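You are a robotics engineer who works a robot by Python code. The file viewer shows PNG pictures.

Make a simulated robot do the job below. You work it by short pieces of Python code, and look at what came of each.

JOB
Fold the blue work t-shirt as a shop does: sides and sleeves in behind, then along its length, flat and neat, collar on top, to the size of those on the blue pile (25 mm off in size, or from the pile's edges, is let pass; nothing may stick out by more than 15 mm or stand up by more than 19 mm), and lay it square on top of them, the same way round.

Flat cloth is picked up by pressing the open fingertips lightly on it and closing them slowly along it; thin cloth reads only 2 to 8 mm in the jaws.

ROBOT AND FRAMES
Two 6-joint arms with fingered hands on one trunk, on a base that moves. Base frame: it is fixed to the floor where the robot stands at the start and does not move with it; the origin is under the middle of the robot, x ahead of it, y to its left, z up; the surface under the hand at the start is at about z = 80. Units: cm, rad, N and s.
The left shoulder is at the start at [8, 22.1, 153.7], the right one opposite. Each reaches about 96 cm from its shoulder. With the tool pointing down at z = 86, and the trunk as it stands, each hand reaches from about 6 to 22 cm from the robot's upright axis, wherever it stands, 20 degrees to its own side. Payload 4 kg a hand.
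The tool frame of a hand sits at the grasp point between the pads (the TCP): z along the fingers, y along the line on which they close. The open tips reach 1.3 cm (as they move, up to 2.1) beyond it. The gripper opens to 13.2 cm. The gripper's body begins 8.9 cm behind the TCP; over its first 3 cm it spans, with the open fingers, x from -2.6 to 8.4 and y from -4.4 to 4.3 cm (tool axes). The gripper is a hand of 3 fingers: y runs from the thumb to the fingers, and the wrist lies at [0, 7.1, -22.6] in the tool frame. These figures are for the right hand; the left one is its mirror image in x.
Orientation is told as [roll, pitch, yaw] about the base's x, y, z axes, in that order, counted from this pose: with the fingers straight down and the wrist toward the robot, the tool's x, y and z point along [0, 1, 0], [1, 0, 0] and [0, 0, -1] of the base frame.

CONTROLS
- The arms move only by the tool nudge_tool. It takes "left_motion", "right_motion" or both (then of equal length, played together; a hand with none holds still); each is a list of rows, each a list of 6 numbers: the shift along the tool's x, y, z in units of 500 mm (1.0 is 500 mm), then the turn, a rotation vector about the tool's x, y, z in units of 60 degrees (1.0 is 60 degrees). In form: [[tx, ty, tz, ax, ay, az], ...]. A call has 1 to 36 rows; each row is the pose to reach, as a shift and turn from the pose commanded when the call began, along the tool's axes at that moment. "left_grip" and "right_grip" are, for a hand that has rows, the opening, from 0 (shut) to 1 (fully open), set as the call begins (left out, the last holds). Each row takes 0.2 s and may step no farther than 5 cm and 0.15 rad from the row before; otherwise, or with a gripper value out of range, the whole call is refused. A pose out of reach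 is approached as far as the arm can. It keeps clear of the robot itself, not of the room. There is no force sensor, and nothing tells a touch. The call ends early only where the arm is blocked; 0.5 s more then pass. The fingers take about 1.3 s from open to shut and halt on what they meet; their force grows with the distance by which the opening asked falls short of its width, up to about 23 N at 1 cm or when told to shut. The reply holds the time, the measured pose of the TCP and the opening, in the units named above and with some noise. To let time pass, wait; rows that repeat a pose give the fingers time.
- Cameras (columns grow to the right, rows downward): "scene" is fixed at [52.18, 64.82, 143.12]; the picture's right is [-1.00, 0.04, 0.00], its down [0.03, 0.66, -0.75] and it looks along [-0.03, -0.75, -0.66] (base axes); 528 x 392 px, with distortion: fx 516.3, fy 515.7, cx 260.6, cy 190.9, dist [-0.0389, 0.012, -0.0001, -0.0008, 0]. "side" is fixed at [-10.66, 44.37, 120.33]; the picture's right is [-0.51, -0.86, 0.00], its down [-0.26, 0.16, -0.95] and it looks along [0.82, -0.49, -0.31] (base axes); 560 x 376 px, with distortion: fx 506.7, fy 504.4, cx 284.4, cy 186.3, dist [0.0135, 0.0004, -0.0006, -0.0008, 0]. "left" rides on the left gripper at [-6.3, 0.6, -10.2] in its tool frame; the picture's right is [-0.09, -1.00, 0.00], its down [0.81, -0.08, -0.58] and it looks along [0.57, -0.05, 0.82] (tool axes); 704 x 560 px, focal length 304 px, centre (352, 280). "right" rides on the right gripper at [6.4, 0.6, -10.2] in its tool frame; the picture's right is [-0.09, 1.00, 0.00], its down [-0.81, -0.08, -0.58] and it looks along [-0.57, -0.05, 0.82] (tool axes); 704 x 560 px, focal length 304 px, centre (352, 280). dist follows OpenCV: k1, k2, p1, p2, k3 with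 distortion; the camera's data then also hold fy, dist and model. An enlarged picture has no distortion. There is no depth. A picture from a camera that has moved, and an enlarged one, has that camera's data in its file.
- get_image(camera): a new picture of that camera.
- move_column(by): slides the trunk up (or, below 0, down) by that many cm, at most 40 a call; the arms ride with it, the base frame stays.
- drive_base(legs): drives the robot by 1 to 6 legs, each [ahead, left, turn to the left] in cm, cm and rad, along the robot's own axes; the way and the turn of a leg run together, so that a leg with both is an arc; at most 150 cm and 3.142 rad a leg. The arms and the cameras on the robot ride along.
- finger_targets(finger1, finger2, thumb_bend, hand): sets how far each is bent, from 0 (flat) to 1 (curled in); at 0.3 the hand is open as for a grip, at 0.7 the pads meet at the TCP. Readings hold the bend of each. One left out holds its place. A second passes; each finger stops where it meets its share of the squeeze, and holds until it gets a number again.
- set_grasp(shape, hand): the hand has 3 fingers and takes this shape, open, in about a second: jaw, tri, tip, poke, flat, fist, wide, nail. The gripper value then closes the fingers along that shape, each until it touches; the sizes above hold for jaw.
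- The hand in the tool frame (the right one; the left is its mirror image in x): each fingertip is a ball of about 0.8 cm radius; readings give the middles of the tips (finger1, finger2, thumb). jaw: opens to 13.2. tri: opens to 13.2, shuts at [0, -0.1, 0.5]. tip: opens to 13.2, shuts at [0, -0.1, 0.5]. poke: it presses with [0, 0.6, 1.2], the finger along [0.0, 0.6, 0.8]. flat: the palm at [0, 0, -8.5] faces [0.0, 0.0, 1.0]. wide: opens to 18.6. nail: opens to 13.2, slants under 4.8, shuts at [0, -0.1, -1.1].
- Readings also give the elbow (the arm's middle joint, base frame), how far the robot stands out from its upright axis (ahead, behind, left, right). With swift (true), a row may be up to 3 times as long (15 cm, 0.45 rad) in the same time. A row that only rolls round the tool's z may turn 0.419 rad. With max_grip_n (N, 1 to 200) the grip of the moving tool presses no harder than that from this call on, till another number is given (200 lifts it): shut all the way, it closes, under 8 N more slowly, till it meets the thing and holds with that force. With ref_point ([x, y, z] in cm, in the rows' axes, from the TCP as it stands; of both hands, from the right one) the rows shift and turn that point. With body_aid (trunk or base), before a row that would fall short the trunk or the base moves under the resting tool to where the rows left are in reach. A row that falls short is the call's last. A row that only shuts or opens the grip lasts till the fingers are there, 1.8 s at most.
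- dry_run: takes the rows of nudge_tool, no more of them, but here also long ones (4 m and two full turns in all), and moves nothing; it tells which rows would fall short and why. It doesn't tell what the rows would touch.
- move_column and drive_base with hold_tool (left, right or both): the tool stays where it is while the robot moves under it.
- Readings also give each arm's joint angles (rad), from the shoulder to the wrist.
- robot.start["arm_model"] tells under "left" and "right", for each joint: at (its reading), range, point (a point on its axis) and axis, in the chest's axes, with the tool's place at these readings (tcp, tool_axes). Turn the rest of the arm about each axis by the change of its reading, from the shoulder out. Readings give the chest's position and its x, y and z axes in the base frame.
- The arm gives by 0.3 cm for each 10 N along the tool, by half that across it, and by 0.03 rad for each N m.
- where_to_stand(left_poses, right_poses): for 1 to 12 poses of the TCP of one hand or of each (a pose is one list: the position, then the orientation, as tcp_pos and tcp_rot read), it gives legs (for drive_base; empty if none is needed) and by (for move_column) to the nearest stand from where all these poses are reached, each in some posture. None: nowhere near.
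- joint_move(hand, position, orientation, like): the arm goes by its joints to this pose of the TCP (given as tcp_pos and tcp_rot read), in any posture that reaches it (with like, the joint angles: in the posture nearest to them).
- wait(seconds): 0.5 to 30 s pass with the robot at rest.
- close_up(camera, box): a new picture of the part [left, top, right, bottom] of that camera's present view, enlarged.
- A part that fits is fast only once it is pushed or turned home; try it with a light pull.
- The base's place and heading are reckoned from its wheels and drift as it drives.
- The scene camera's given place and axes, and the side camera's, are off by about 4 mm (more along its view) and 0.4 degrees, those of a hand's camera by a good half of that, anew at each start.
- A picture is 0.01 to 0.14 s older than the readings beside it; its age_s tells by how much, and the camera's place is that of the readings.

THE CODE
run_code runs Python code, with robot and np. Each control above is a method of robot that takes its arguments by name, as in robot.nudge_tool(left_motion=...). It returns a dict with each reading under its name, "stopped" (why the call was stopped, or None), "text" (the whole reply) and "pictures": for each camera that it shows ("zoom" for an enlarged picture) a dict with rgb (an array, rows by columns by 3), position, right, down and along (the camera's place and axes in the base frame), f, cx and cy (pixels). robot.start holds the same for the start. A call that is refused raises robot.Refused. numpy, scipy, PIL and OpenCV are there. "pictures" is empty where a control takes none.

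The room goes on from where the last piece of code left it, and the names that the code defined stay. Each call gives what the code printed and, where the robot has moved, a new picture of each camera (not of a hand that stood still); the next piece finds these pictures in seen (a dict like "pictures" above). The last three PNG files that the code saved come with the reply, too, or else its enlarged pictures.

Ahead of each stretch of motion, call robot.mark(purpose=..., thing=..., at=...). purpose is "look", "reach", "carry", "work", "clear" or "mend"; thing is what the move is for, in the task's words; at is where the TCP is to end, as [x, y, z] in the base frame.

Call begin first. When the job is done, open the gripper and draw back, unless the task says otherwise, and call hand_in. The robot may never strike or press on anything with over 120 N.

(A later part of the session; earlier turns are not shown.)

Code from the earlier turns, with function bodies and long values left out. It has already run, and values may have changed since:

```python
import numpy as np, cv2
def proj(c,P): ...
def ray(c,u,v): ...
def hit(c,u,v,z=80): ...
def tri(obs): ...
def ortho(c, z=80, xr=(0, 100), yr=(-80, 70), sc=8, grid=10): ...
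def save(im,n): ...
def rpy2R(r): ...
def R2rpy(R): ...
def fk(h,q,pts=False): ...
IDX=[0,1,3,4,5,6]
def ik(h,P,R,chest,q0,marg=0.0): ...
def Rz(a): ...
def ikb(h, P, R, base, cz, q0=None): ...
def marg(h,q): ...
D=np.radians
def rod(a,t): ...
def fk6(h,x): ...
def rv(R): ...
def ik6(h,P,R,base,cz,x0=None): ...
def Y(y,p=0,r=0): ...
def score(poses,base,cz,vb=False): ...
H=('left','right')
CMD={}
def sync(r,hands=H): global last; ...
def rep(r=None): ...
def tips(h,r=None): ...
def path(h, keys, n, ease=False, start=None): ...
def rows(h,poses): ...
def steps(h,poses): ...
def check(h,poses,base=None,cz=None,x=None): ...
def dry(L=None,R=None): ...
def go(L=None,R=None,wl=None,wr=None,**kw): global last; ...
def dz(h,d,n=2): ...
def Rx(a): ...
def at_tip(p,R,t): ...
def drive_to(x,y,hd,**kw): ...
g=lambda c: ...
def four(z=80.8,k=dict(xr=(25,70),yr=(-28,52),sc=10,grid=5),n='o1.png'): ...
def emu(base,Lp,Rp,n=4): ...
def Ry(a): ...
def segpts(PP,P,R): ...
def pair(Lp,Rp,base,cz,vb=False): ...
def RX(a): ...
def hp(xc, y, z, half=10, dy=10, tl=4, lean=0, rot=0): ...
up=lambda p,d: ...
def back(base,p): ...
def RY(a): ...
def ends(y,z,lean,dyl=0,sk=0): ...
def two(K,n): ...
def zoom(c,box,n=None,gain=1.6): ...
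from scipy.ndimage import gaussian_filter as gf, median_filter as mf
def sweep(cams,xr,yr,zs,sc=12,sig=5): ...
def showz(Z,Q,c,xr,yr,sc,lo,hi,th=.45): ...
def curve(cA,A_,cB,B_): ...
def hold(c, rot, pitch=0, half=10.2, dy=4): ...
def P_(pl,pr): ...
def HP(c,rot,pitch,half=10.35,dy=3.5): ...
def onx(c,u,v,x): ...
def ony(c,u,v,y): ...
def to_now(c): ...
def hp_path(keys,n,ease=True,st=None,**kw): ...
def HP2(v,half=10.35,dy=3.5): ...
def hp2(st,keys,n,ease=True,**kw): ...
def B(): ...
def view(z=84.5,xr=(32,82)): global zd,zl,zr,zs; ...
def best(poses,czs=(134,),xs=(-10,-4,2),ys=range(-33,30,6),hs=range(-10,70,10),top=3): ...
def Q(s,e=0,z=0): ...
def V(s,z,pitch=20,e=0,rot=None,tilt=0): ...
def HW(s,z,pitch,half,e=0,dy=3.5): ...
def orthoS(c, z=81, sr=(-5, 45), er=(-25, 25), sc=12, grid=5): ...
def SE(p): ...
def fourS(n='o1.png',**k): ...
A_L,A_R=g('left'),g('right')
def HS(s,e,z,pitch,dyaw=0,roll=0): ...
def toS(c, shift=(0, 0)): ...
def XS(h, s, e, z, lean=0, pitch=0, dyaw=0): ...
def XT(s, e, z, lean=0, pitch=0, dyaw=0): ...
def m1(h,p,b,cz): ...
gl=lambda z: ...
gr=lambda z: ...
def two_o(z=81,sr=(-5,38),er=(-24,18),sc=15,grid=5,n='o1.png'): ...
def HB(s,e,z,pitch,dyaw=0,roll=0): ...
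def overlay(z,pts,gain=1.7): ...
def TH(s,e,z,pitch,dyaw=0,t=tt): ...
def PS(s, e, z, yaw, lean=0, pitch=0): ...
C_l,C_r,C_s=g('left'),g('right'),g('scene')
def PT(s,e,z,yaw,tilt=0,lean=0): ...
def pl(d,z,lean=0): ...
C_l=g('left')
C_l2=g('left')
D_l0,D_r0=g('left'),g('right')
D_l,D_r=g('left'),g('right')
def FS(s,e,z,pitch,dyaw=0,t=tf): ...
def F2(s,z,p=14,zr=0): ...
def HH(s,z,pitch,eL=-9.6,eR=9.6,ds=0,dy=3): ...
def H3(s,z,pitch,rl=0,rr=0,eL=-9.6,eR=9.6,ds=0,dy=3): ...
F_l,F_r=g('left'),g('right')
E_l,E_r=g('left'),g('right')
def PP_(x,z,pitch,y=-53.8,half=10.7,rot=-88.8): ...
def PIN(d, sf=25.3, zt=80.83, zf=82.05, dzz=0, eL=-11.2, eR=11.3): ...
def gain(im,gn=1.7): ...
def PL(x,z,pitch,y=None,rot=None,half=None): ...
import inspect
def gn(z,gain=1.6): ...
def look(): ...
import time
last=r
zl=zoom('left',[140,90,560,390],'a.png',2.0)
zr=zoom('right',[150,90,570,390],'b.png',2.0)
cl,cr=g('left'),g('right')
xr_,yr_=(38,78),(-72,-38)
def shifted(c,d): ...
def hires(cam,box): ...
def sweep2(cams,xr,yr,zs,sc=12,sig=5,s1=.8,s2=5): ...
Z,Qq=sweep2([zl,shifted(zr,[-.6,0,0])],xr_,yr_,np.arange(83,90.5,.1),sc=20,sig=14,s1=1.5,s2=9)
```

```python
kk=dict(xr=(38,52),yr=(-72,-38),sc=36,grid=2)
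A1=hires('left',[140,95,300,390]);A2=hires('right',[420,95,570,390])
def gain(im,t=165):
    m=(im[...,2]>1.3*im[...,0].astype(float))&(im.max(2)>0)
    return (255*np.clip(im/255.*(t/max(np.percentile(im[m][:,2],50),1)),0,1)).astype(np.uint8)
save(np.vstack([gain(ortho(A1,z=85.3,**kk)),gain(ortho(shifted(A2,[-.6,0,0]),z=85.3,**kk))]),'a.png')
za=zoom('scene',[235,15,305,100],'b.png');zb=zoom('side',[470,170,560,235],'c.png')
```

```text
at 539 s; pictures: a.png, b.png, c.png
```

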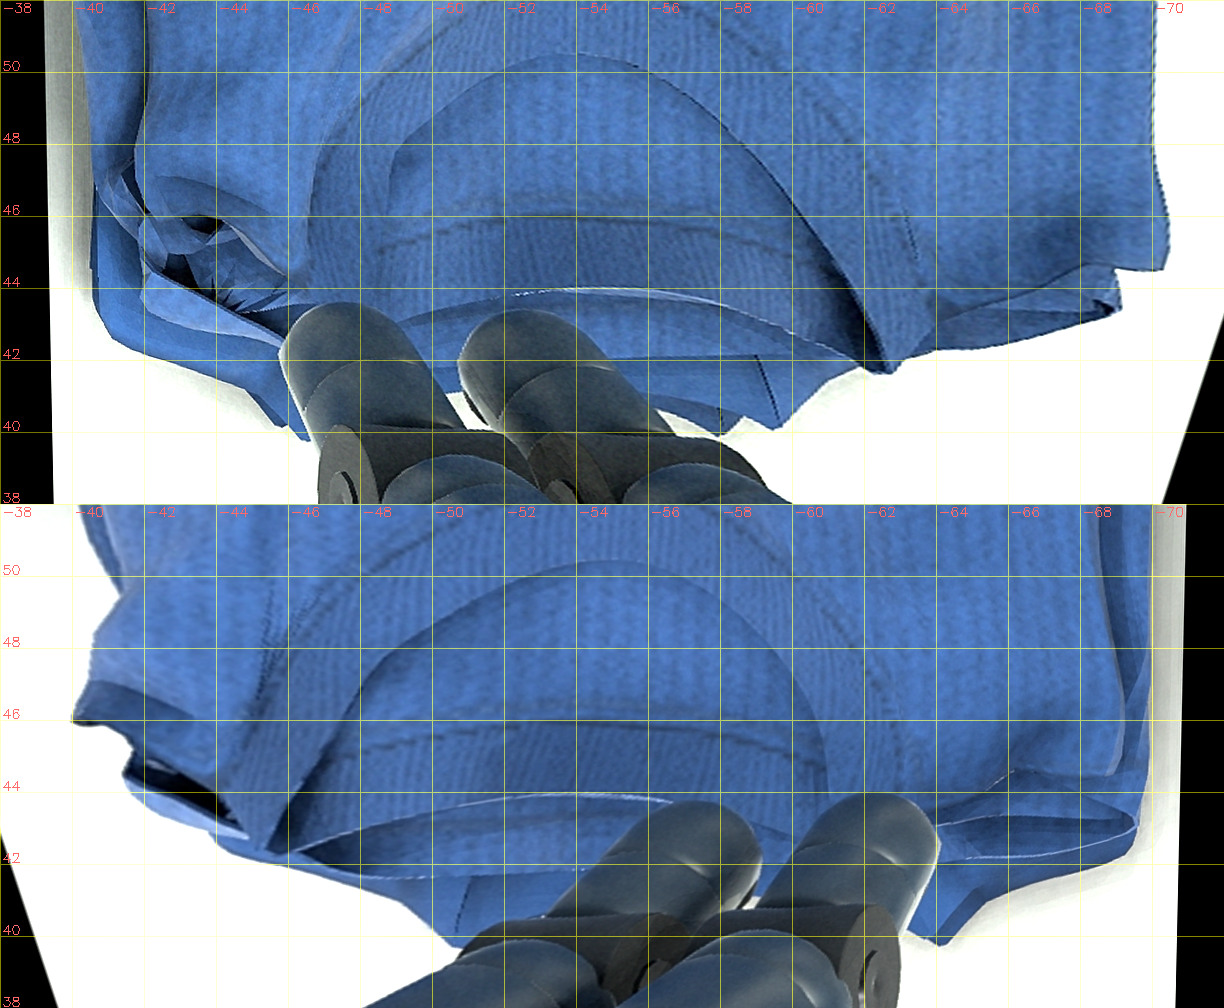

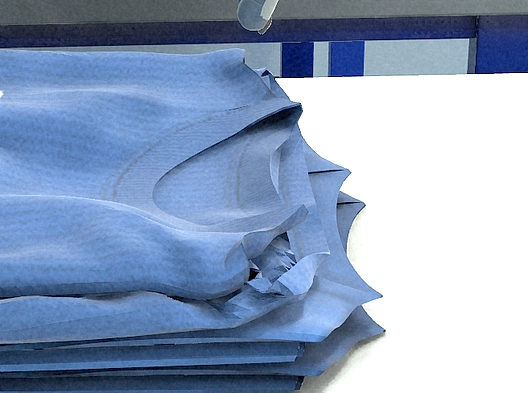

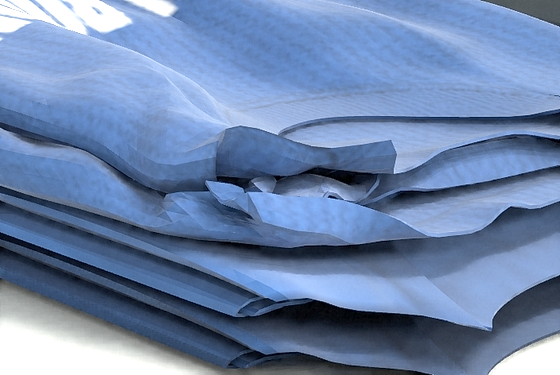

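```python
print(last['trunk travel left (down, up)'],last['stands out'])
t3=np.array([0,7.4,.5]);t47=np.array([0,4.7,.55])
def reach(h,P,base,cz):
    x=np.array(last[h+'_joint angles'])[IDX];x,e,m,PP=ik6(h,P[0],P[1],base,cz,x);return round(e,2),round(m,2),PP[2].round(0)
print(FS(72.5,-10.5,85.2,30,-30,t3)[1].round(2))
for base in [B(),[3.2,-33,-.22],[3.2,-33,-.45]]:
  for cz in [154,146,138]:
    print(base,cz,[reach('left',FS(75,e,85.2,30,d,t3),base,cz)[:2] for e,d in [(-10.5,-30),(10.5,-40)]],[reach('right',FS(44,e,84.6,20,d,t47),base,cz)[:2] for e,d in [(-11.3,15),(12,-10)]],reach('right',FS(75,10.5,85.2,30,0,t3),base,cz)[:2])
```

```text
[-79.3, 4.7] [64.0, 29.0, 32.0, 40.0]
[[-0.43 -0.75  0.5 ]
 [-0.87  0.5   0.  ]
 [-0.25 -0.43 -0.87]]
[3.18, -24.97, -0.22] 154 [(np.float64(10.23), np.float64(-0.05)), (np.float64(42.76), np.float64(-0.05))] [(np.float64(0.0), np.float64(0.1)), (np.float64(0.0), np.float64(0.81))] (np.float64(8.56), np.float64(-0.05))
[3.18, -24.97, -0.22] 146 [(np.float64(7.79), np.float64(-0.05)), (np.float64(24.71), np.float64(-0.05))] [(np.float64(0.0), np.float64(0.05)), (np.float64(0.0), np.float64(0.53))] (np.float64(7.09), np.float64(-0.05))
[3.18, -24.97, -0.22] 138 [(np.float64(0.0), np.float64(0.39)), (np.float64(39.91), np.float64(-0.05))] [(np.float64(0.0), np.float64(0.02)), (np.float64(0.0), np.float64(0.36))] (np.float64(0.0), np.float64(0.56))
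[3.2, -33, -0.22] 154 [(np.float64(31.1), np.float64(0.35)), (np.float64(59.09), np.float64(0.33))] [(np.float64(20.22), np.float64(0.0)), (np.float64(0.01), np.float64(0.42))] (np.float64(30.5), np.float64(0.08))
[3.2, -33, -0.22] 146 [(np.float64(0.0), np.float64(0.38)), (np.float64(43.55), np.float64(-0.05))] [(np.float64(13.8), np.float64(0.0)), (np.float64(0.0), np.float64(0.2))] (np.float64(0.01), np.float64(0.26))
[3.2, -33, -0.22] 138 [(np.float64(0.0), np.float64(0.09)), (np.float64(29.95), np.float64(-0.05))] [(np.float64(10.43), np.float64(0.0)), (np.float64(0.0), np.float64(0.09))] (np.float64(0.0), np.float64(0.28))
[3.2, -33, -0.45] 154 [(np.float64(0.01), np.float64(0.24)), (np.float64(46.97), np.float64(-0.05))] [(np.float64(15.8), np.float64(0.0)), (np.float64(0.0), np.float64(0.27))] (np.float64(39.66), np.float64(-0.05))
[3.2, -33, -0.45] 146 [(np.float64(0.0), np.float64(0.25)), (np.float64(19.85), np.float64(-0.05))] [(np.float64(10.52), np.float64(0.0)), (np.float64(0.0), np.float64(0.1))] (np.float64(7.95), np.float64(-0.05))
[3.2, -33, -0.45] 138 [(np.float64(0.39), np.float64(0.0)), (np.float64(13.64), np.float64(-0.05))] [(np.float64(7.99), np.float64(0.0)), (np.float64(0.0), np.float64(0.01))] (np.float64(0.01), np.float64(0.18))
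at 539 s; pictures: none, as the robot has not moved
```

```python
def PZ(p,az,pitch,t,dyaw=0,roll=0):
    Rm=Rz(D(az-90))@RX(pitch)@RY(roll)@Y(-90+dyaw);return (at_tip(np.array(p,float),Rm,t),Rm)
def reach(h,P,base,cz,n=6):
    s=CMD[h];x=np.array(last[h+'_joint angles'])[IDX]
    best=None
    for x0 in [x,None]:
        x1,e,m,PP=ik6(h,P[0],P[1],base,cz,x0)
        if best is None or e<best[0]-.05:best=(e,m,x1)
    return (float(round(best[0],1)),float(round(best[1],2)))
for base in [B(),[3.2,-30,-.4],[3.2,-33,-.45]]:
  for cz in [154,148,142,136]:
    print(base,cz,'Lfar',[reach('left',PZ((75,y,85.2),az,p,t3),base,cz) for y,az,p in [(-44.5,-30,35),(-65.5,-40,40)]],'Rnear',[reach('right',PZ((44,y,84.6),az,20,t47),base,cz) for y,az in [(-43.7,15),(-43.7,0),(-67,-10)]],'Rfar',reach('right',PZ((75,-65.5,85.2),-10,35,t3),base,cz),'Lnear',[reach('left',PZ((44,y,84.6),az,p,t47),base,cz) for y,az,p in [(-43.7,0,20),(-67,-40,30)]])
```

```text
[3.18, -24.97, -0.22] 154 Lfar [(21.0, -0.05), (42.3, -0.05)] Rnear [(0.0, 0.41), (0.0, 0.38), (0.0, 0.77)] Rfar (8.1, -0.05) Lnear [(0.0, 0.84), (5.9, -0.05)]
[3.18, -24.97, -0.22] 148 Lfar [(7.1, -0.05), (16.9, -0.05)] Rnear [(0.0, 0.24), (0.0, 0.22), (0.0, 0.55)] Rfar (14.9, 0.07) Lnear [(0.0, 0.84), (0.0, 0.18)]
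[3.18, -24.97, -0.22] 142 Lfar [(0.0, 0.48), (18.1, -0.05)] Rnear [(0.0, 0.16), (0.0, 0.14), (0.0, 0.41)] Rfar (0.0, 0.49) Lnear [(0.0, 0.74), (0.0, 0.6)]
[3.18, -24.97, -0.22] 136 Lfar [(0.0, 0.11), (40.1, 0.1)] Rnear [(0.0, 0.1), (0.0, 0.08), (0.0, 0.31)] Rfar (0.0, 0.13) Lnear [(0.0, 0.64), (0.0, 0.83)]
[3.2, -30, -0.4] 154 Lfar [(3.0, 0.0), (34.7, -0.05)] Rnear [(0.9, 0.0), (0.0, 0.66), (0.0, 0.37)] Rfar (37.5, 0.0) Lnear [(0.0, 0.92), (0.0, 0.46)]
[3.2, -30, -0.4] 148 Lfar [(0.0, 0.07), (8.0, -0.05)] Rnear [(2.0, 0.0), (0.0, 0.45), (0.0, 0.21)] Rfar (3.4, -0.05) Lnear [(0.0, 0.83), (0.0, 0.8)]
[3.2, -30, -0.4] 142 Lfar [(2.9, 0.0), (19.8, 0.0)] Rnear [(2.6, 0.0), (0.0, 0.32), (0.0, 0.13)] Rfar (0.0, 0.07) Lnear [(0.0, 0.74), (0.0, 0.92)]
[3.2, -30, -0.4] 136 Lfar [(3.5, 0.0), (0.0, 0.36)] Rnear [(3.0, 0.0), (0.0, 0.24), (0.0, 0.08)] Rfar (1.8, 0.0) Lnear [(0.0, 0.58), (0.0, 0.72)]
[3.2, -33, -0.45] 154 Lfar [(0.0, 0.28), (22.9, -0.05)] Rnear [(0.5, 0.0), (0.0, 0.78), (0.0, 0.11)] Rfar (40.7, -0.05) Lnear [(0.0, 0.95), (0.0, 0.68)]
[3.2, -33, -0.45] 148 Lfar [(0.0, 0.5), (6.9, -0.05)] Rnear [(1.8, 0.0), (0.0, 0.56), (0.0, 0.03)] Rfar (5.9, -0.05) Lnear [(0.0, 0.83), (0.0, 0.96)]
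[3.2, -33, -0.45] 142 Lfar [(0.0, 0.11), (0.0, 0.1)] Rnear [(2.4, 0.0), (0.0, 0.41), (0.4, 0.0)] Rfar (6.4, -0.05) Lnear [(0.0, 0.65), (0.0, 0.87)]
[3.2, -33, -0.45] 136 Lfar [(0.0, 0.02), (0.0, 0.09)] Rnear [(2.8, 0.0), (0.0, 0.31), (1.2, 0.0)] Rfar (0.0, 0.21) Lnear [(0.0, 0.49), (0.0, 0.67)]
at 539 s; pictures: none, as the robot has not moved
```

```python
t10=np.array([0,5.83,.52])
PLn=lambda x,z,y=-44.8: PZ((x,y,z),-28,33,t10)
PRh=lambda x,z,y=-43.7: PZ((x,y,z),15,22,t10)
L=path('left',[(1,*PLn(72.3,103.5))],12,ease=True);R=path('right',[(1,*PRh(44.3,103))],12,ease=True)
check('left',L,B());check('right',R,B())
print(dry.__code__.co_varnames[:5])
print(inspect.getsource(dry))
```

```text
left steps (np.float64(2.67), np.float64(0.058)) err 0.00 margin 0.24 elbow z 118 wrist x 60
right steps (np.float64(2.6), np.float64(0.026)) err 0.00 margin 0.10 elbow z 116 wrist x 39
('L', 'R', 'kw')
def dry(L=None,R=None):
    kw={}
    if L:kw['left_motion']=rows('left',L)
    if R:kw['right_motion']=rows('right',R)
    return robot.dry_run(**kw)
at 539 s; pictures: none, as the robot has not moved
```

```python
robot.mark(purpose='reach',thing='blue work t-shirt',at=list(PLn(72.3,90.5)[0]))
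go(L,R,wl=10,wr=10)
print(last['chest position'])
r=robot.move_column(by=-12.5);last=r
for h in H: CMD[h]=(CMD[h][0]+[0,0,-12.5],CMD[h][1])
rep()
for h in H: print(tips(h).round(2))
look()
```

```text
[3.23, -24.9, 154.06]
t 543.9 stopped None base [2.82, -24.57, -0.22] chest [3.2, -24.89, 141.51]
left [76.31, -47.1, 94.7] [ -0.2  32.9 151.9] cmd [ 76.37 -46.96  94.61] w 10.01 tips [[-1.2, 5.7, 0.6], [1.12, 5.8, 0.64], [0.01, -5.9, 0.48]] q [-0.43  0.5   1.16 -0.38 -0.42 -2.75]
right [49.28, -42.49, 93.24] [   0.1   22.3 -165.2] cmd [ 49.33 -42.35  93.17] w 10.12 tips [[1.23, 5.84, 0.51], [-1.26, 5.84, 0.45], [0.0, -5.89, 0.37]] q [-0.28 -0.24  2.13  0.23 -0.83  2.89]
[[ 72.94 -43.94  91.11]
 [ 71.8  -45.96  91.01]
 [ 80.91 -49.56  97.5 ]]
[[ 44.56 -45.01  90.56]
 [ 43.9  -42.61  90.61]
 [ 54.68 -41.06  95.13]]
at 544 s; pictures: scene, right, left, side, a.png
```

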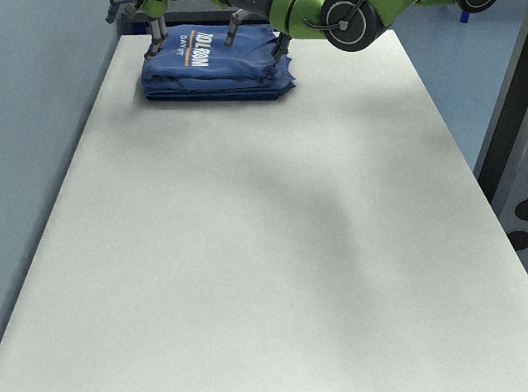

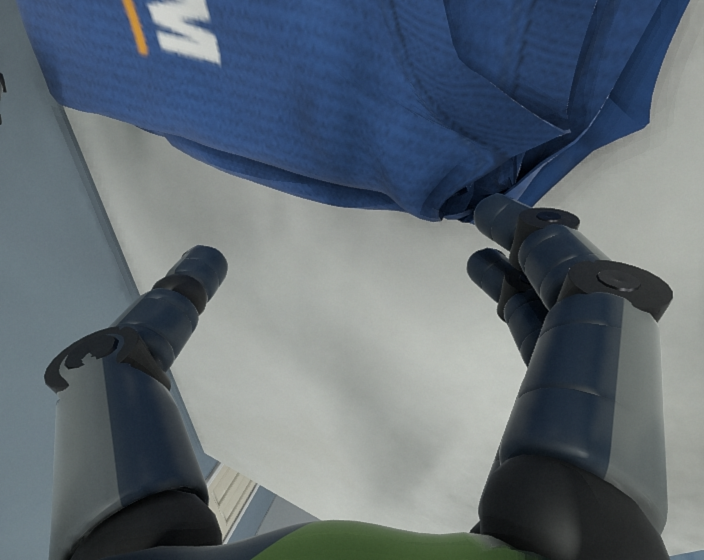

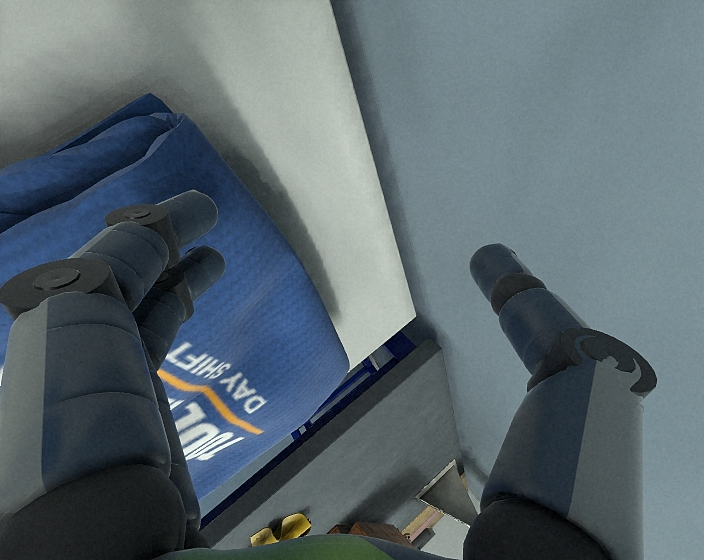

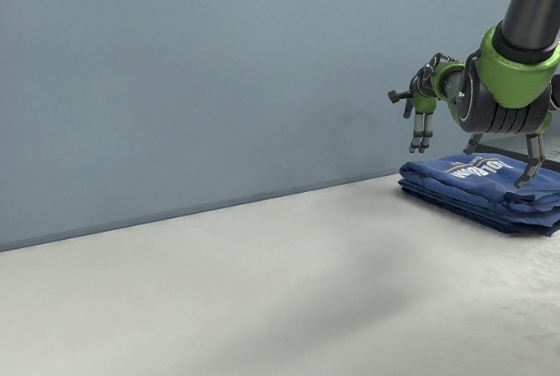

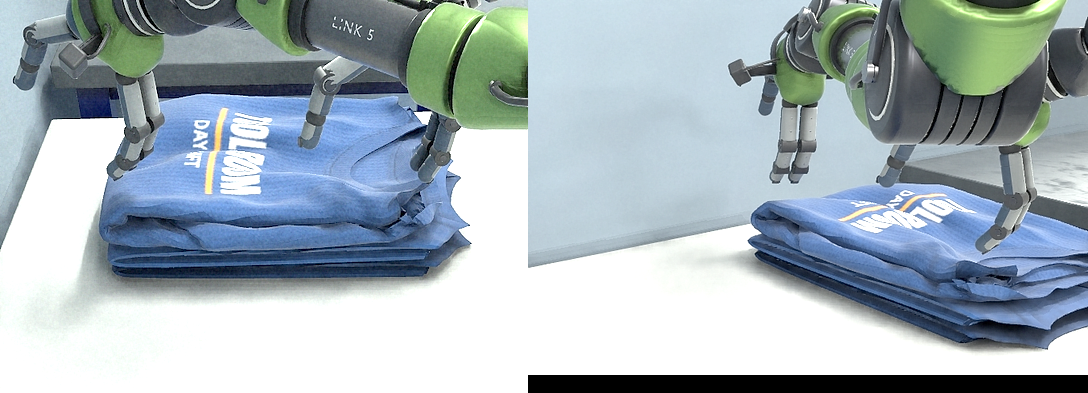

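```python
z1=zoom('right',[400,80,620,240],'a.png',2.4);z2=zoom('left',[0,70,240,260],'b.png',2.2)
PRh=lambda x,z,y=-43.7: PZ((x,y,z),-12,22,t10)
R=path('right',[(.6,*PRh(44.4,87.5)),(1,*PRh(44.2,84.6))],8,ease=True);check('right',R,B())
```

```text
right steps (np.float64(0.99), np.float64(0.132)) err 24.22 margin 0.00 elbow z 104 wrist x 36
at 544 s; pictures: a.png, b.png
```

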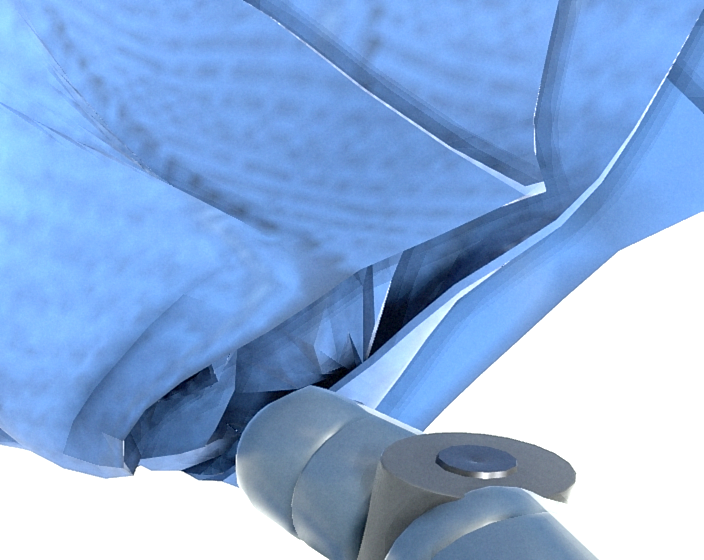

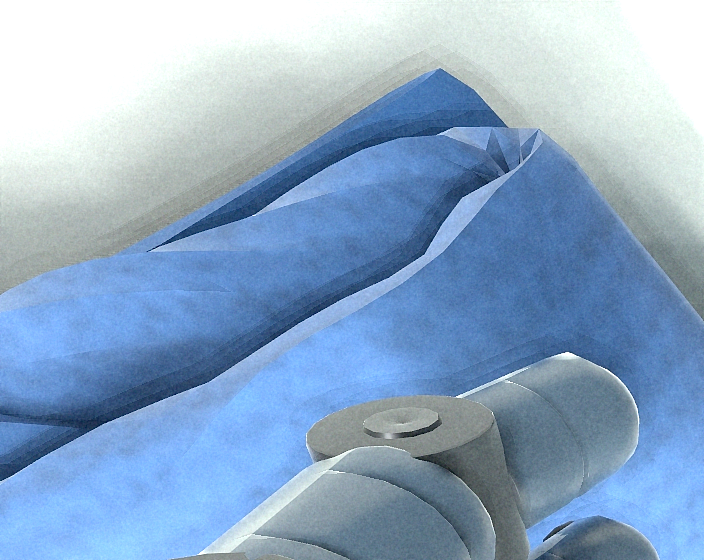

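```python
PRh=lambda x,z,y=-42.8: PZ((x,y,z),12,22,t10)
R=path('right',[(.6,*PRh(44.3,86.6)),(1,*PRh(43.8,84.6))],8,ease=True);check('right',R,B())
L=path('left',[(.5,*PLn(71.6,88.3)),(1,*PLn(71.6,85.5))],8,ease=True);check('left',L,B())
robot.mark(purpose='work',thing='blue work t-shirt',at=list(L[-1][0]))
go(L,R);rep()
for h in H: print(tips(h).round(2))
look()
```

```text
right steps (np.float64(0.98), np.float64(0.015)) err 0.30 margin 0.00 elbow z 104 wrist x 35
left steps (np.float64(0.87), np.float64(0.0)) err 0.00 margin 0.26 elbow z 110 wrist x 60
t 546.0 stopped None base [2.82, -24.57, -0.22] chest [3.08, -24.88, 141.52]
left [75.57, -47.1, 89.25] [ -0.2  32.8 151.9] cmd [ 75.67 -46.96  89.11] w 9.75 tips [[-1.25, 5.62, 0.54], [1.25, 5.61, 0.57], [0.01, -5.9, 0.48]] q [-0.44  0.5   1.   -0.59 -0.28 -2.52]
right [48.82, -41.84, 87.57] [   0.2   21.8 -167.7] cmd [ 48.9  -41.72  87.27] w 9.99 tips [[1.17, 5.49, 0.49], [-1.26, 5.84, 0.45], [0.0, -5.89, 0.37]] q [-0.33 -0.26  1.99  0.14 -0.65  2.98]
[[ 72.25 -43.91  85.76]
 [ 71.1  -46.12  85.73]
 [ 80.17 -49.57  92.04]]
[[ 44.27 -44.03  85.08]
 [ 43.42 -41.73  84.98]
 [ 54.3  -40.65  89.42]]
at 546 s; pictures: scene, right, left, side, a.png
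```

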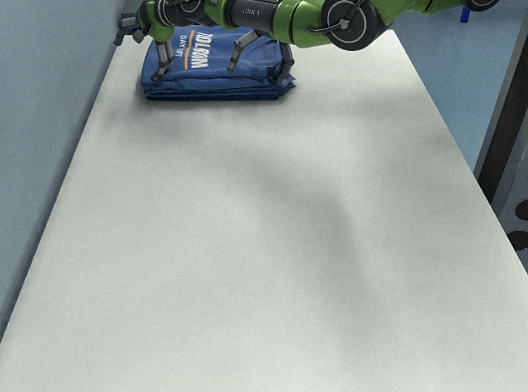

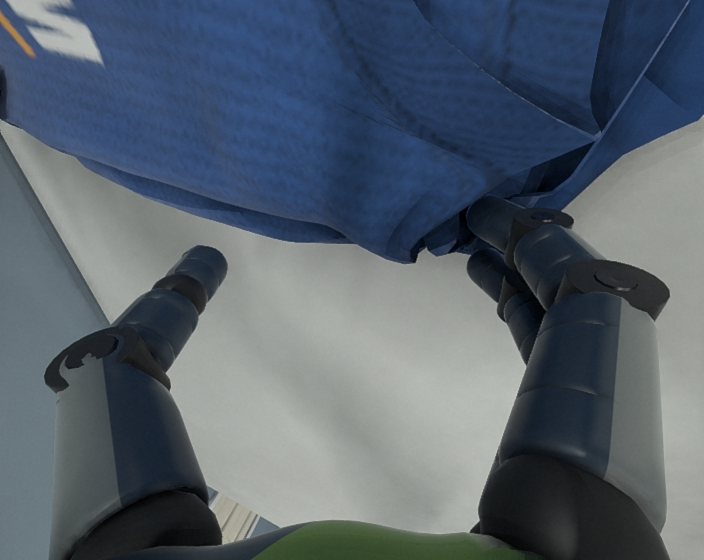

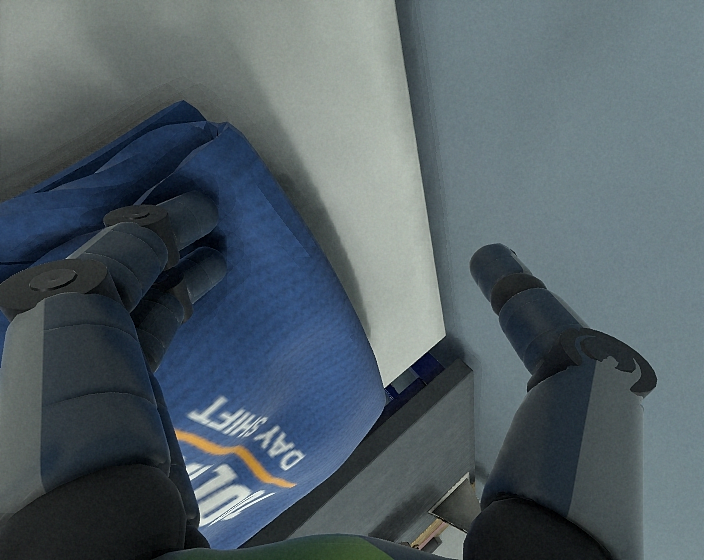

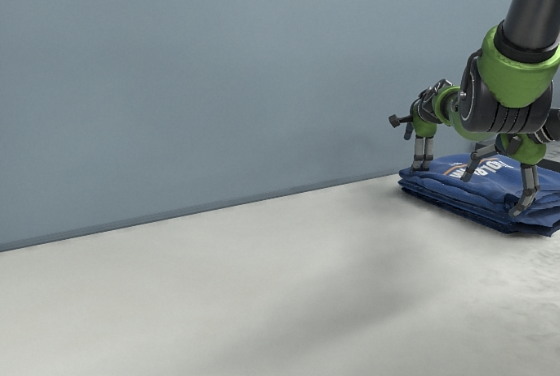

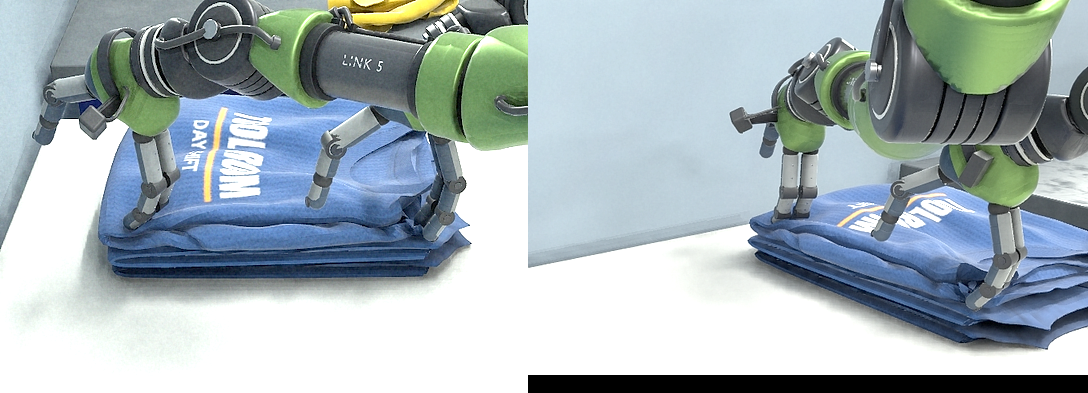

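```python
za=zoom('scene',[130,50,250,110]);A0=gn(za)
L=path('left',[(1,*PLn(73.6,85.45))],7,ease=True);check('left',L,B())
robot.mark(purpose='work',thing='blue work t-shirt',at=list(L[-1][0]))
go(L);rep()
for h in H: print(tips(h).round(2))
za=zoom('scene',[130,50,250,110]);save(np.hstack([A0,gn(za)]),'b.png')
look()
```

```text
left steps (np.float64(0.37), np.float64(0.0)) err 0.01 margin 0.48 elbow z 110 wrist x 62
t 548.0 stopped None base [2.82, -24.57, -0.218] chest [3.1, -24.85, 141.51]
left [77.51, -47.18, 89.14] [  0.   32.5 152. ] cmd [ 77.67 -46.96  89.06] w 9.86 tips [[-1.3, 5.81, 0.57], [1.26, 5.78, 0.51], [0.01, -5.9, 0.48]] q [-0.41  0.57  0.89 -0.61 -0.24 -2.5 ]
right [48.96, -41.78, 87.65] [   0.3   22.  -167.6] cmd [ 48.9  -41.72  87.27] w 10.08 tips [[1.17, 5.7, 0.45], [-1.26, 5.84, 0.45], [0.0, -5.89, 0.37]] q [-0.33 -0.26  1.99  0.14 -0.65  2.98]
[[ 74.06 -43.88  85.54]
 [ 72.86 -46.13  85.61]
 [ 82.13 -49.65  91.9 ]]
[[ 44.21 -44.02  85.1 ]
 [ 43.57 -41.68  85.04]
 [ 54.43 -40.58  89.51]]
at 548 s; pictures: scene, left, side, b.png, a.png
```

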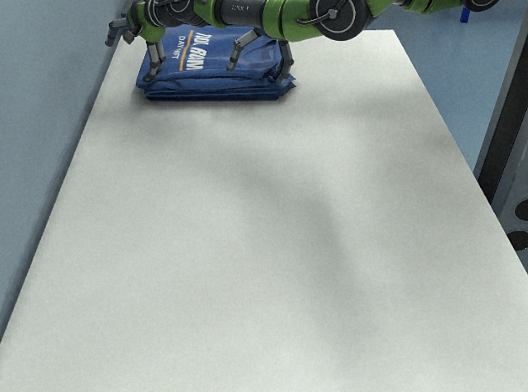

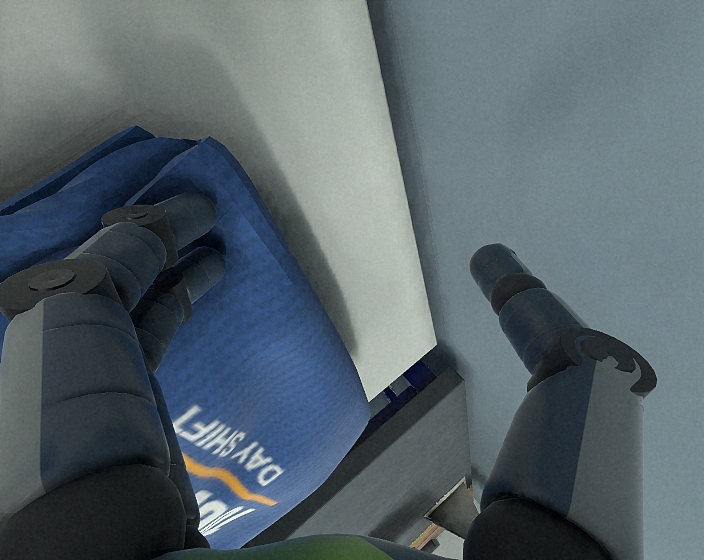

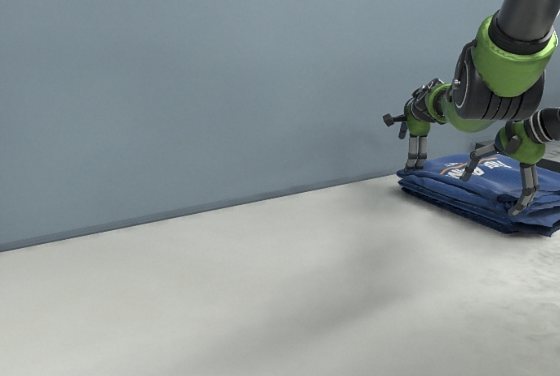

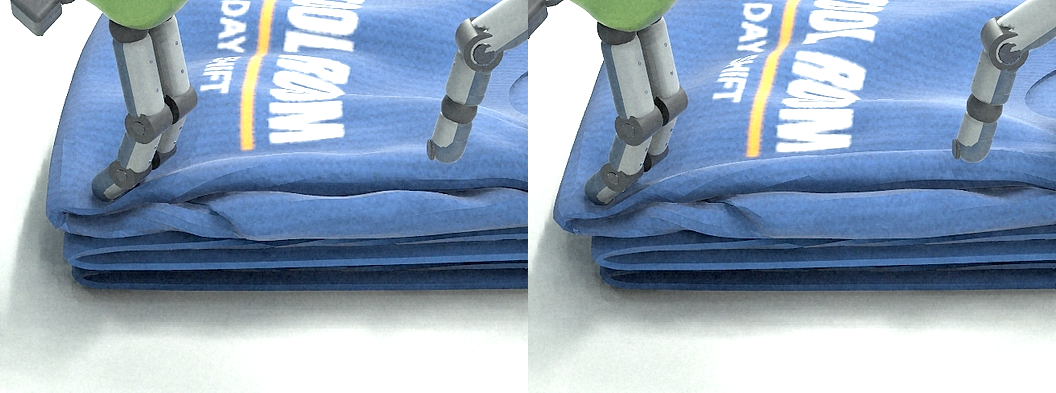

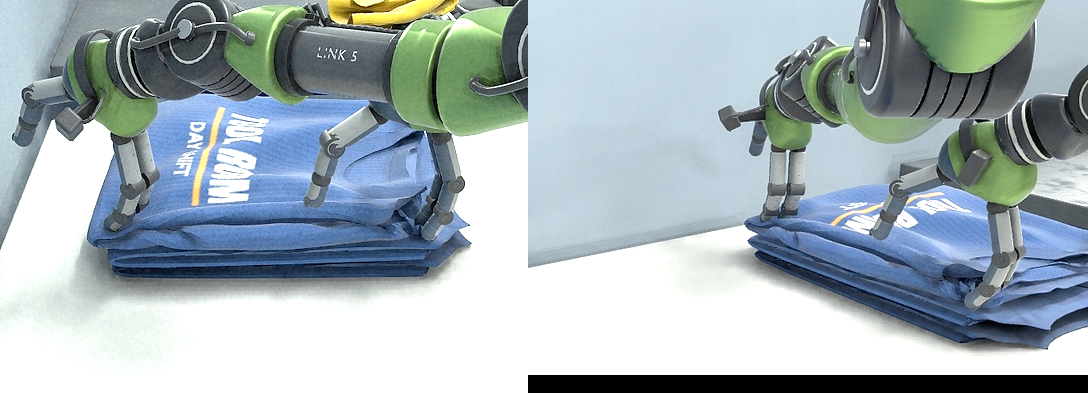

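```python
za=zoom('scene',[135,12,255,102],'a.png');zb=zoom('side',[390,140,520,227],'b.png');z1=zoom('right',[300,60,640,300],'c.png',2.4)
```

```text
at 548 s; pictures: a.png, b.png, c.png
```

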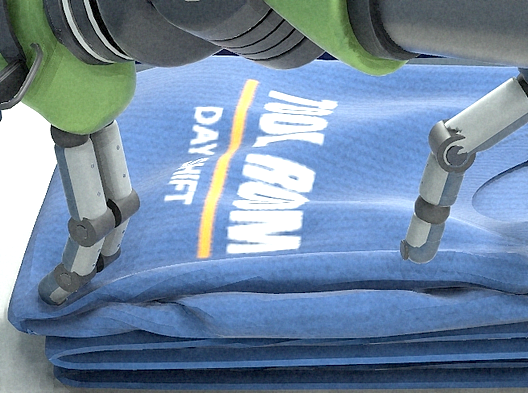

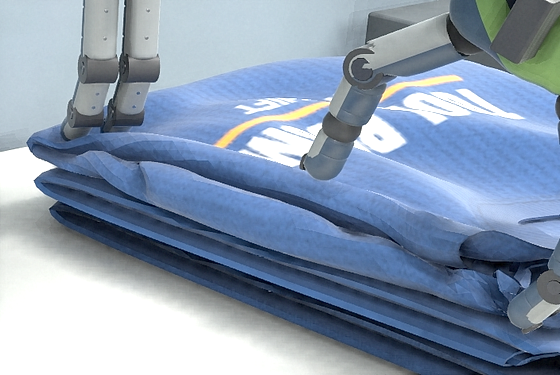

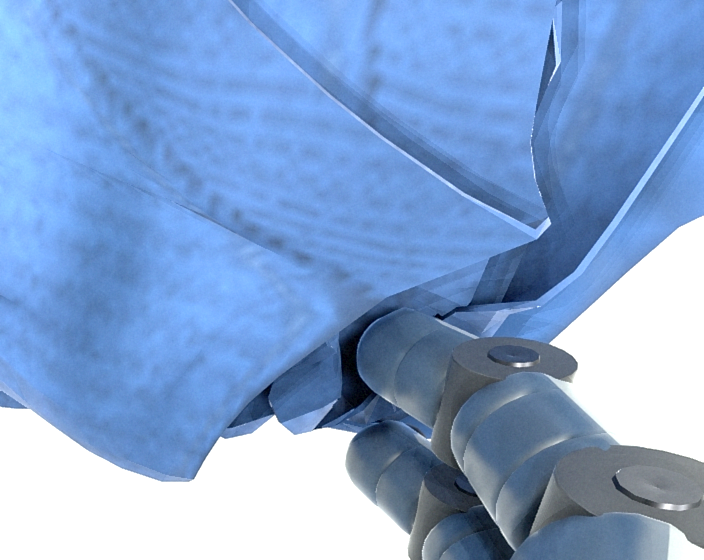

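```python
import os,glob
print(os.getcwd())
for f in sorted(glob.glob('*.png'),key=os.path.getmtime): print(f,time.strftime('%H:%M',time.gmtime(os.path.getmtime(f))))
cams=[(n,v['rgb'].shape,np.round(v['position'],0)) for n,v in list(globals().items()) if isinstance(v,dict) and 'rgb' in v]
for c in cams: print(c)
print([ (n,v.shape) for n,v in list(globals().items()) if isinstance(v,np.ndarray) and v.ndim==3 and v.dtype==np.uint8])
```

```text
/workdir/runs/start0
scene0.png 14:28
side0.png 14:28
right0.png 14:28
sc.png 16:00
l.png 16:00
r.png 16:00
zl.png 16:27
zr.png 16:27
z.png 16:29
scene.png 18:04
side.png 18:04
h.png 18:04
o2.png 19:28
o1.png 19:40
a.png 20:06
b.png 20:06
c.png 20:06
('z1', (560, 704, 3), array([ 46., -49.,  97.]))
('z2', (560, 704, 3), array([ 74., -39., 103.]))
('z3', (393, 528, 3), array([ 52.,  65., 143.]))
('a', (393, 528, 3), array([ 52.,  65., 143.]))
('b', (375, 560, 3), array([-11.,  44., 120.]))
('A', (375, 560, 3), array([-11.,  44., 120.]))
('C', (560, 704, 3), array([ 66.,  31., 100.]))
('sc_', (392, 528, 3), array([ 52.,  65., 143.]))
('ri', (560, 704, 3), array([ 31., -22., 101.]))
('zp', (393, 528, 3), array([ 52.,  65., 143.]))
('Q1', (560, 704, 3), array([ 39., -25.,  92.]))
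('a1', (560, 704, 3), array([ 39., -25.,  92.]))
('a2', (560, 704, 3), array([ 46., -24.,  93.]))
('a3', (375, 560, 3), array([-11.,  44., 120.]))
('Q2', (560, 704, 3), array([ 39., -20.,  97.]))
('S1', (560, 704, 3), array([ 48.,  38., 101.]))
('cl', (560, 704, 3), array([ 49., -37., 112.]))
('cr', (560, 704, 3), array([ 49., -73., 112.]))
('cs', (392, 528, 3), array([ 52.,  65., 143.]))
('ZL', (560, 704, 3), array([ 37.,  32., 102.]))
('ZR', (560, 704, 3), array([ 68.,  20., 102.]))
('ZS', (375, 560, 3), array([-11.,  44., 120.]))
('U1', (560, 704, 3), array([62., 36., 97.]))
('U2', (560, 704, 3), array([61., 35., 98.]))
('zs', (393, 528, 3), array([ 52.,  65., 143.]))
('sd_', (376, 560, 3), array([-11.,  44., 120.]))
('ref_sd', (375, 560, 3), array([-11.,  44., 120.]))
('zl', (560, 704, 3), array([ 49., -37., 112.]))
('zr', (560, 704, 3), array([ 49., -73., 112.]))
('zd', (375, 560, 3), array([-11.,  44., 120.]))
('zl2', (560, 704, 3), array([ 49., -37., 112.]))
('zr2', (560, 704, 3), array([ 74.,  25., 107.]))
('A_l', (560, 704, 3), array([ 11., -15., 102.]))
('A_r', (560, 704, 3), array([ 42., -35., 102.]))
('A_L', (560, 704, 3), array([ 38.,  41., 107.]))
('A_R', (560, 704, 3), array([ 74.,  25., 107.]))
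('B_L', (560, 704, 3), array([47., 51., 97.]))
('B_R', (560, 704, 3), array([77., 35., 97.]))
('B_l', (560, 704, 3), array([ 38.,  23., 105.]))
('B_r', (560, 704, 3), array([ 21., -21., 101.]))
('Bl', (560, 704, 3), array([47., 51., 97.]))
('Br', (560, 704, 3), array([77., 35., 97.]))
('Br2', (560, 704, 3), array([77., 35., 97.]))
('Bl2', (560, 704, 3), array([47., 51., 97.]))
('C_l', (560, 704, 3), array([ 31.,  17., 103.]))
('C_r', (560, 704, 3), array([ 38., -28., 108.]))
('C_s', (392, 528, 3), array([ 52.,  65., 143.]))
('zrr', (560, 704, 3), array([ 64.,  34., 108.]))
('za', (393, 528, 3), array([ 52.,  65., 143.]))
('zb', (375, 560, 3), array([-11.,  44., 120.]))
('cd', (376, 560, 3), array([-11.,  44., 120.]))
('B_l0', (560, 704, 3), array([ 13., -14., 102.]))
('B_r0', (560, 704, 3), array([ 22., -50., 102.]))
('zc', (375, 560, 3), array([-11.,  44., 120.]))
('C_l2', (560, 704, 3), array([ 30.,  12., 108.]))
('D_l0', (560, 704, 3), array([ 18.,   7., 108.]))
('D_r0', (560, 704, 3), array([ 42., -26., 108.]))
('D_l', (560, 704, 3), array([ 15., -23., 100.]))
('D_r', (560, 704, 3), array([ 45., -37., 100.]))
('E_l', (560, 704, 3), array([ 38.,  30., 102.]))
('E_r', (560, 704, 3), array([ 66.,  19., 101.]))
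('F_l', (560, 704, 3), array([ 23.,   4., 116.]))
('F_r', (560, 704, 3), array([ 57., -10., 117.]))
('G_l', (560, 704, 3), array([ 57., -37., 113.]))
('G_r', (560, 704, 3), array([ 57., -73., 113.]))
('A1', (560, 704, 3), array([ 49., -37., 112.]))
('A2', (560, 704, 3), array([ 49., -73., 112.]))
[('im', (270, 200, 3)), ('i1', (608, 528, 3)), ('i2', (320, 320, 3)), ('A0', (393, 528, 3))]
at 548 s; pictures: none, as the robot has not moved
```

```python
def sm(c): return cv2.resize(gn(c,1.8),(528,420))
save(np.vstack([np.hstack([sm(C_l),sm(C_r),sm(C_l2)]),np.hstack([sm(D_l0),sm(D_r0),sm(D_l)]),np.hstack([sm(E_l),sm(E_r),sm(F_l)])]),'a.png')
save(np.hstack([gn(A_L,1.8),gn(A_R,1.8)]),'b.png')
save(cv2.imread('o2.png')[...,::-1],'c.png')
```

```text
at 548 s; pictures: a.png, b.png, c.png
```

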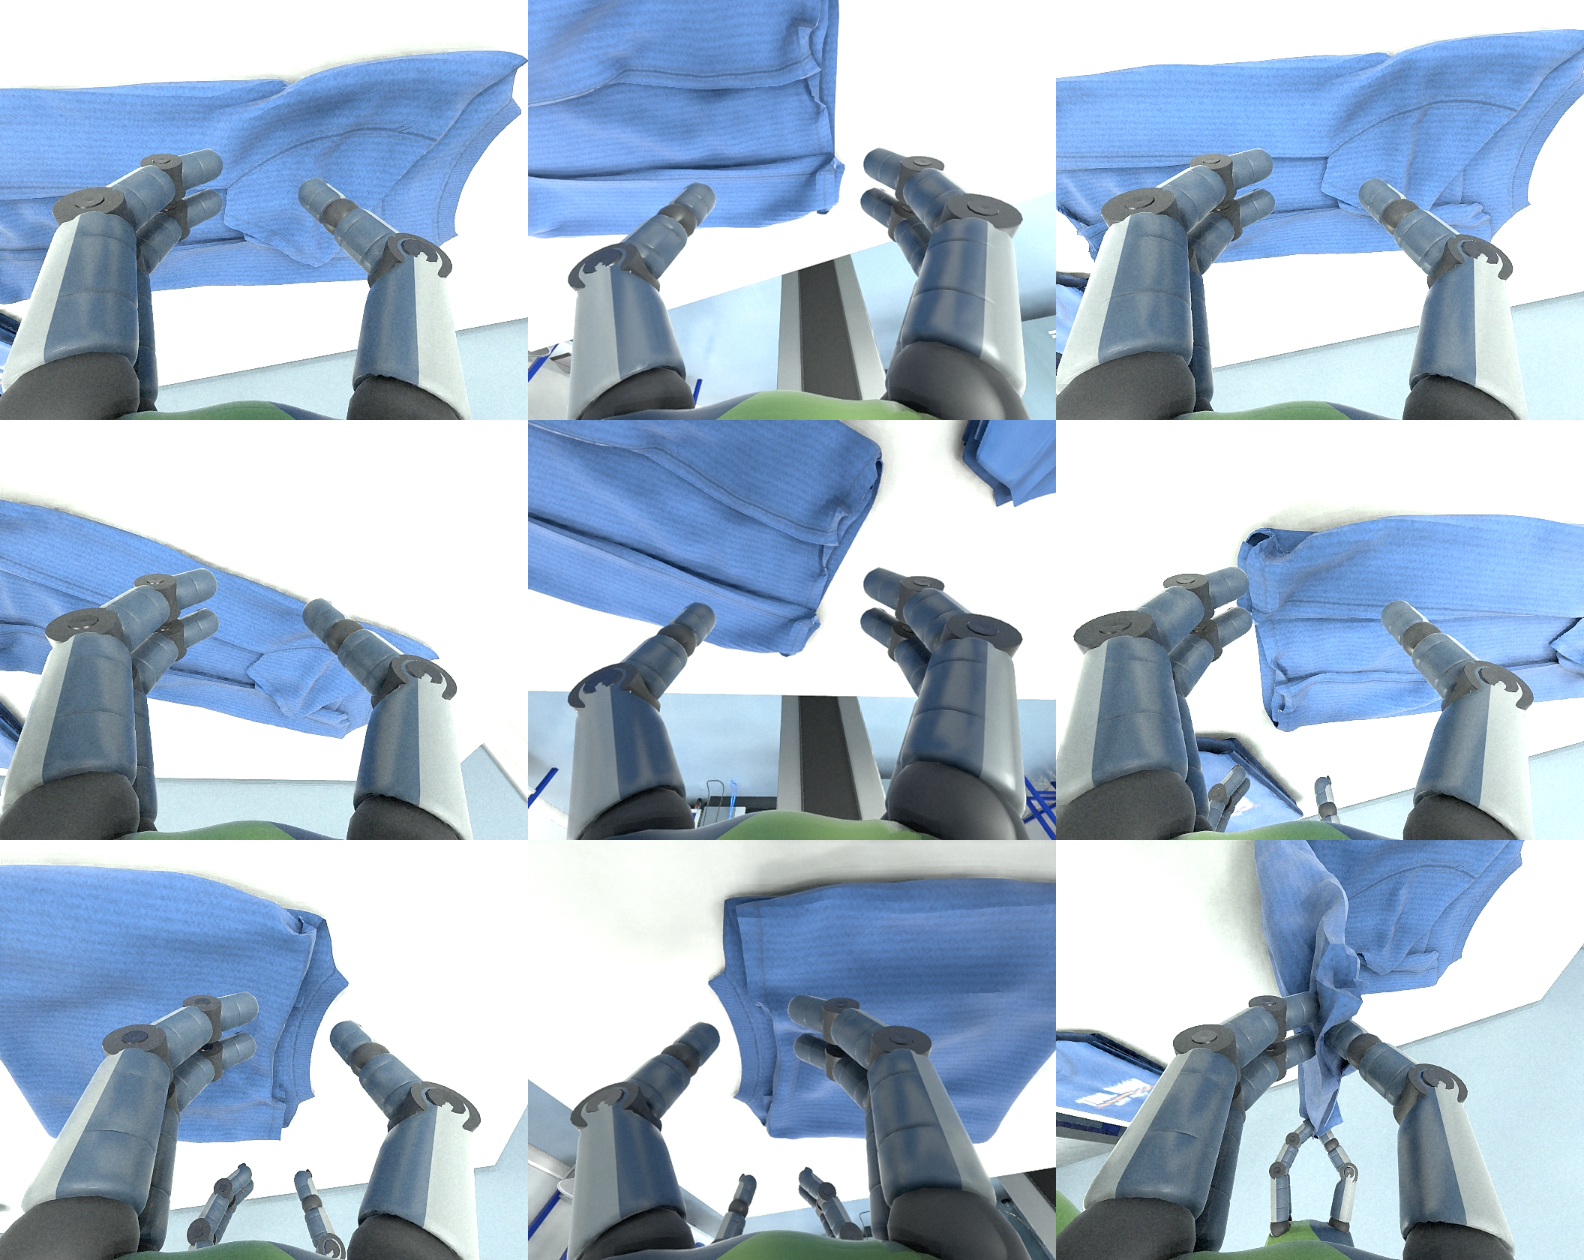

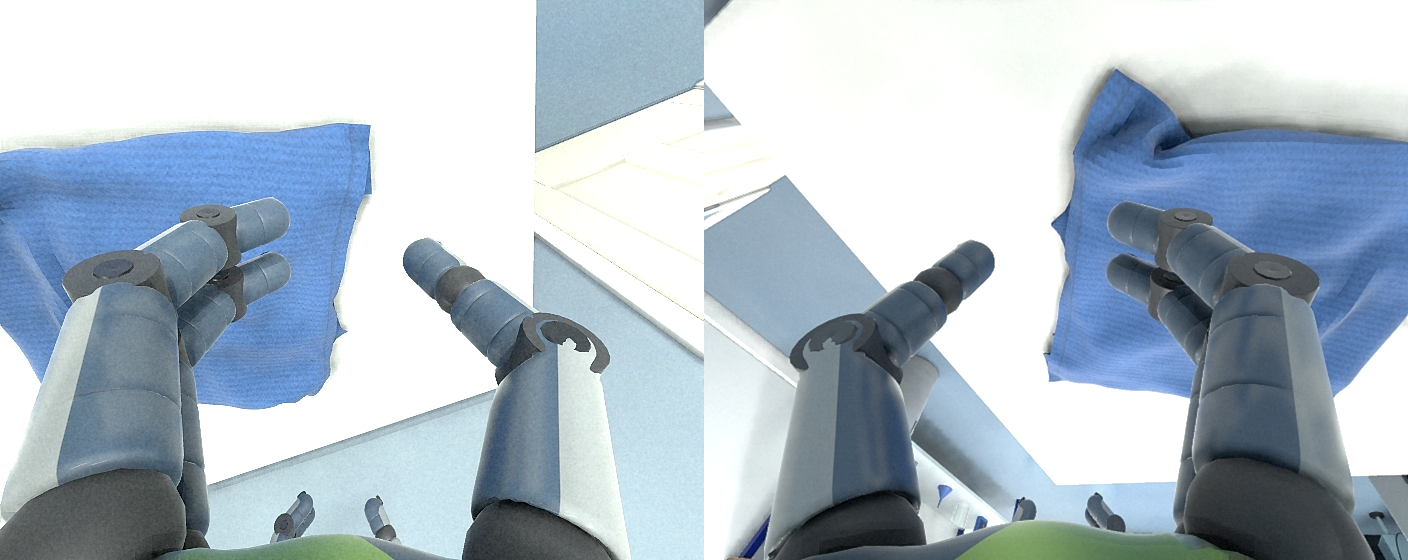

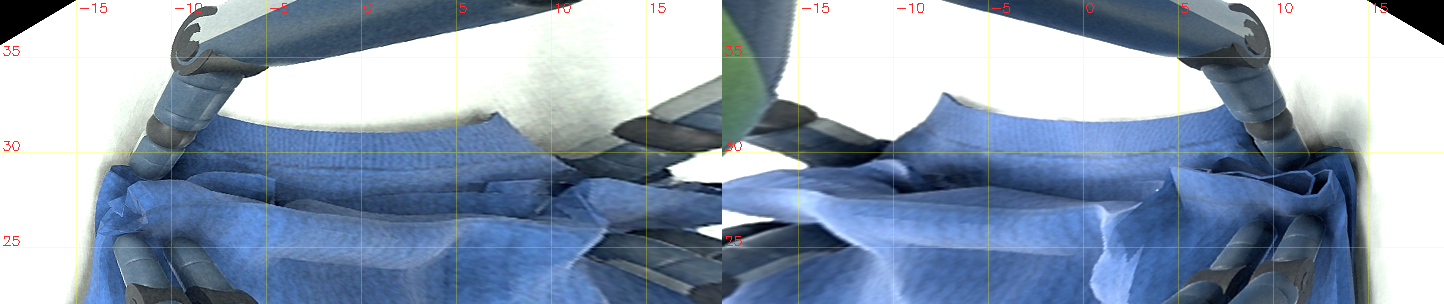

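```python
za=zoom('scene',[130,30,300,110]);A0=gn(za)
L=path('left',[(.25,*PLn(73.4,86.0)),(1,*PLn(70.4,86.1,-44.5))],10,ease=True);check('left',L,B())
robot.mark(purpose='work',thing='blue work t-shirt',at=list(L[-1][0]))
go(L);rep()
for h in H: print(tips(h).round(2))
za=zoom('scene',[130,30,300,110]);save(cv2.resize(np.vstack([A0[60:340],gn(za)[60:340]]),None,fx=1.8,fy=1.8,interpolation=cv2.INTER_CUBIC),'b.png')
look()
```

```text
left steps (np.float64(0.56), np.float64(0.0)) err 0.01 margin 0.43 elbow z 109 wrist x 62
t 550.7 stopped None base [2.82, -24.57, -0.22] chest [3.16, -24.85, 141.51]
left [74.42, -46.76, 89.78] [ -0.1  32.9 151.9] cmd [ 74.47 -46.66  89.71] w 9.94 tips [[-1.3, 5.81, 0.57], [1.16, 5.72, 0.66], [0.01, -5.9, 0.48]] q [-0.45  0.46  1.09 -0.55 -0.32 -2.57]
right [48.97, -41.77, 87.71] [   0.3   21.9 -167.7] cmd [ 48.9  -41.72  87.27] w 10.19 tips [[1.22, 5.77, 0.61], [-1.26, 5.84, 0.45], [0.0, -5.89, 0.37]] q [-0.33 -0.26  1.99  0.14 -0.66  2.98]
[[ 71.   -43.46  86.15]
 [ 69.95 -45.69  86.12]
 [ 79.02 -49.23  92.58]]
[[ 44.22 -44.06  85.  ]
 [ 43.57 -41.66  85.11]
 [ 54.45 -40.58  89.56]]
at 551 s; pictures: scene, left, side, b.png, a.png
```

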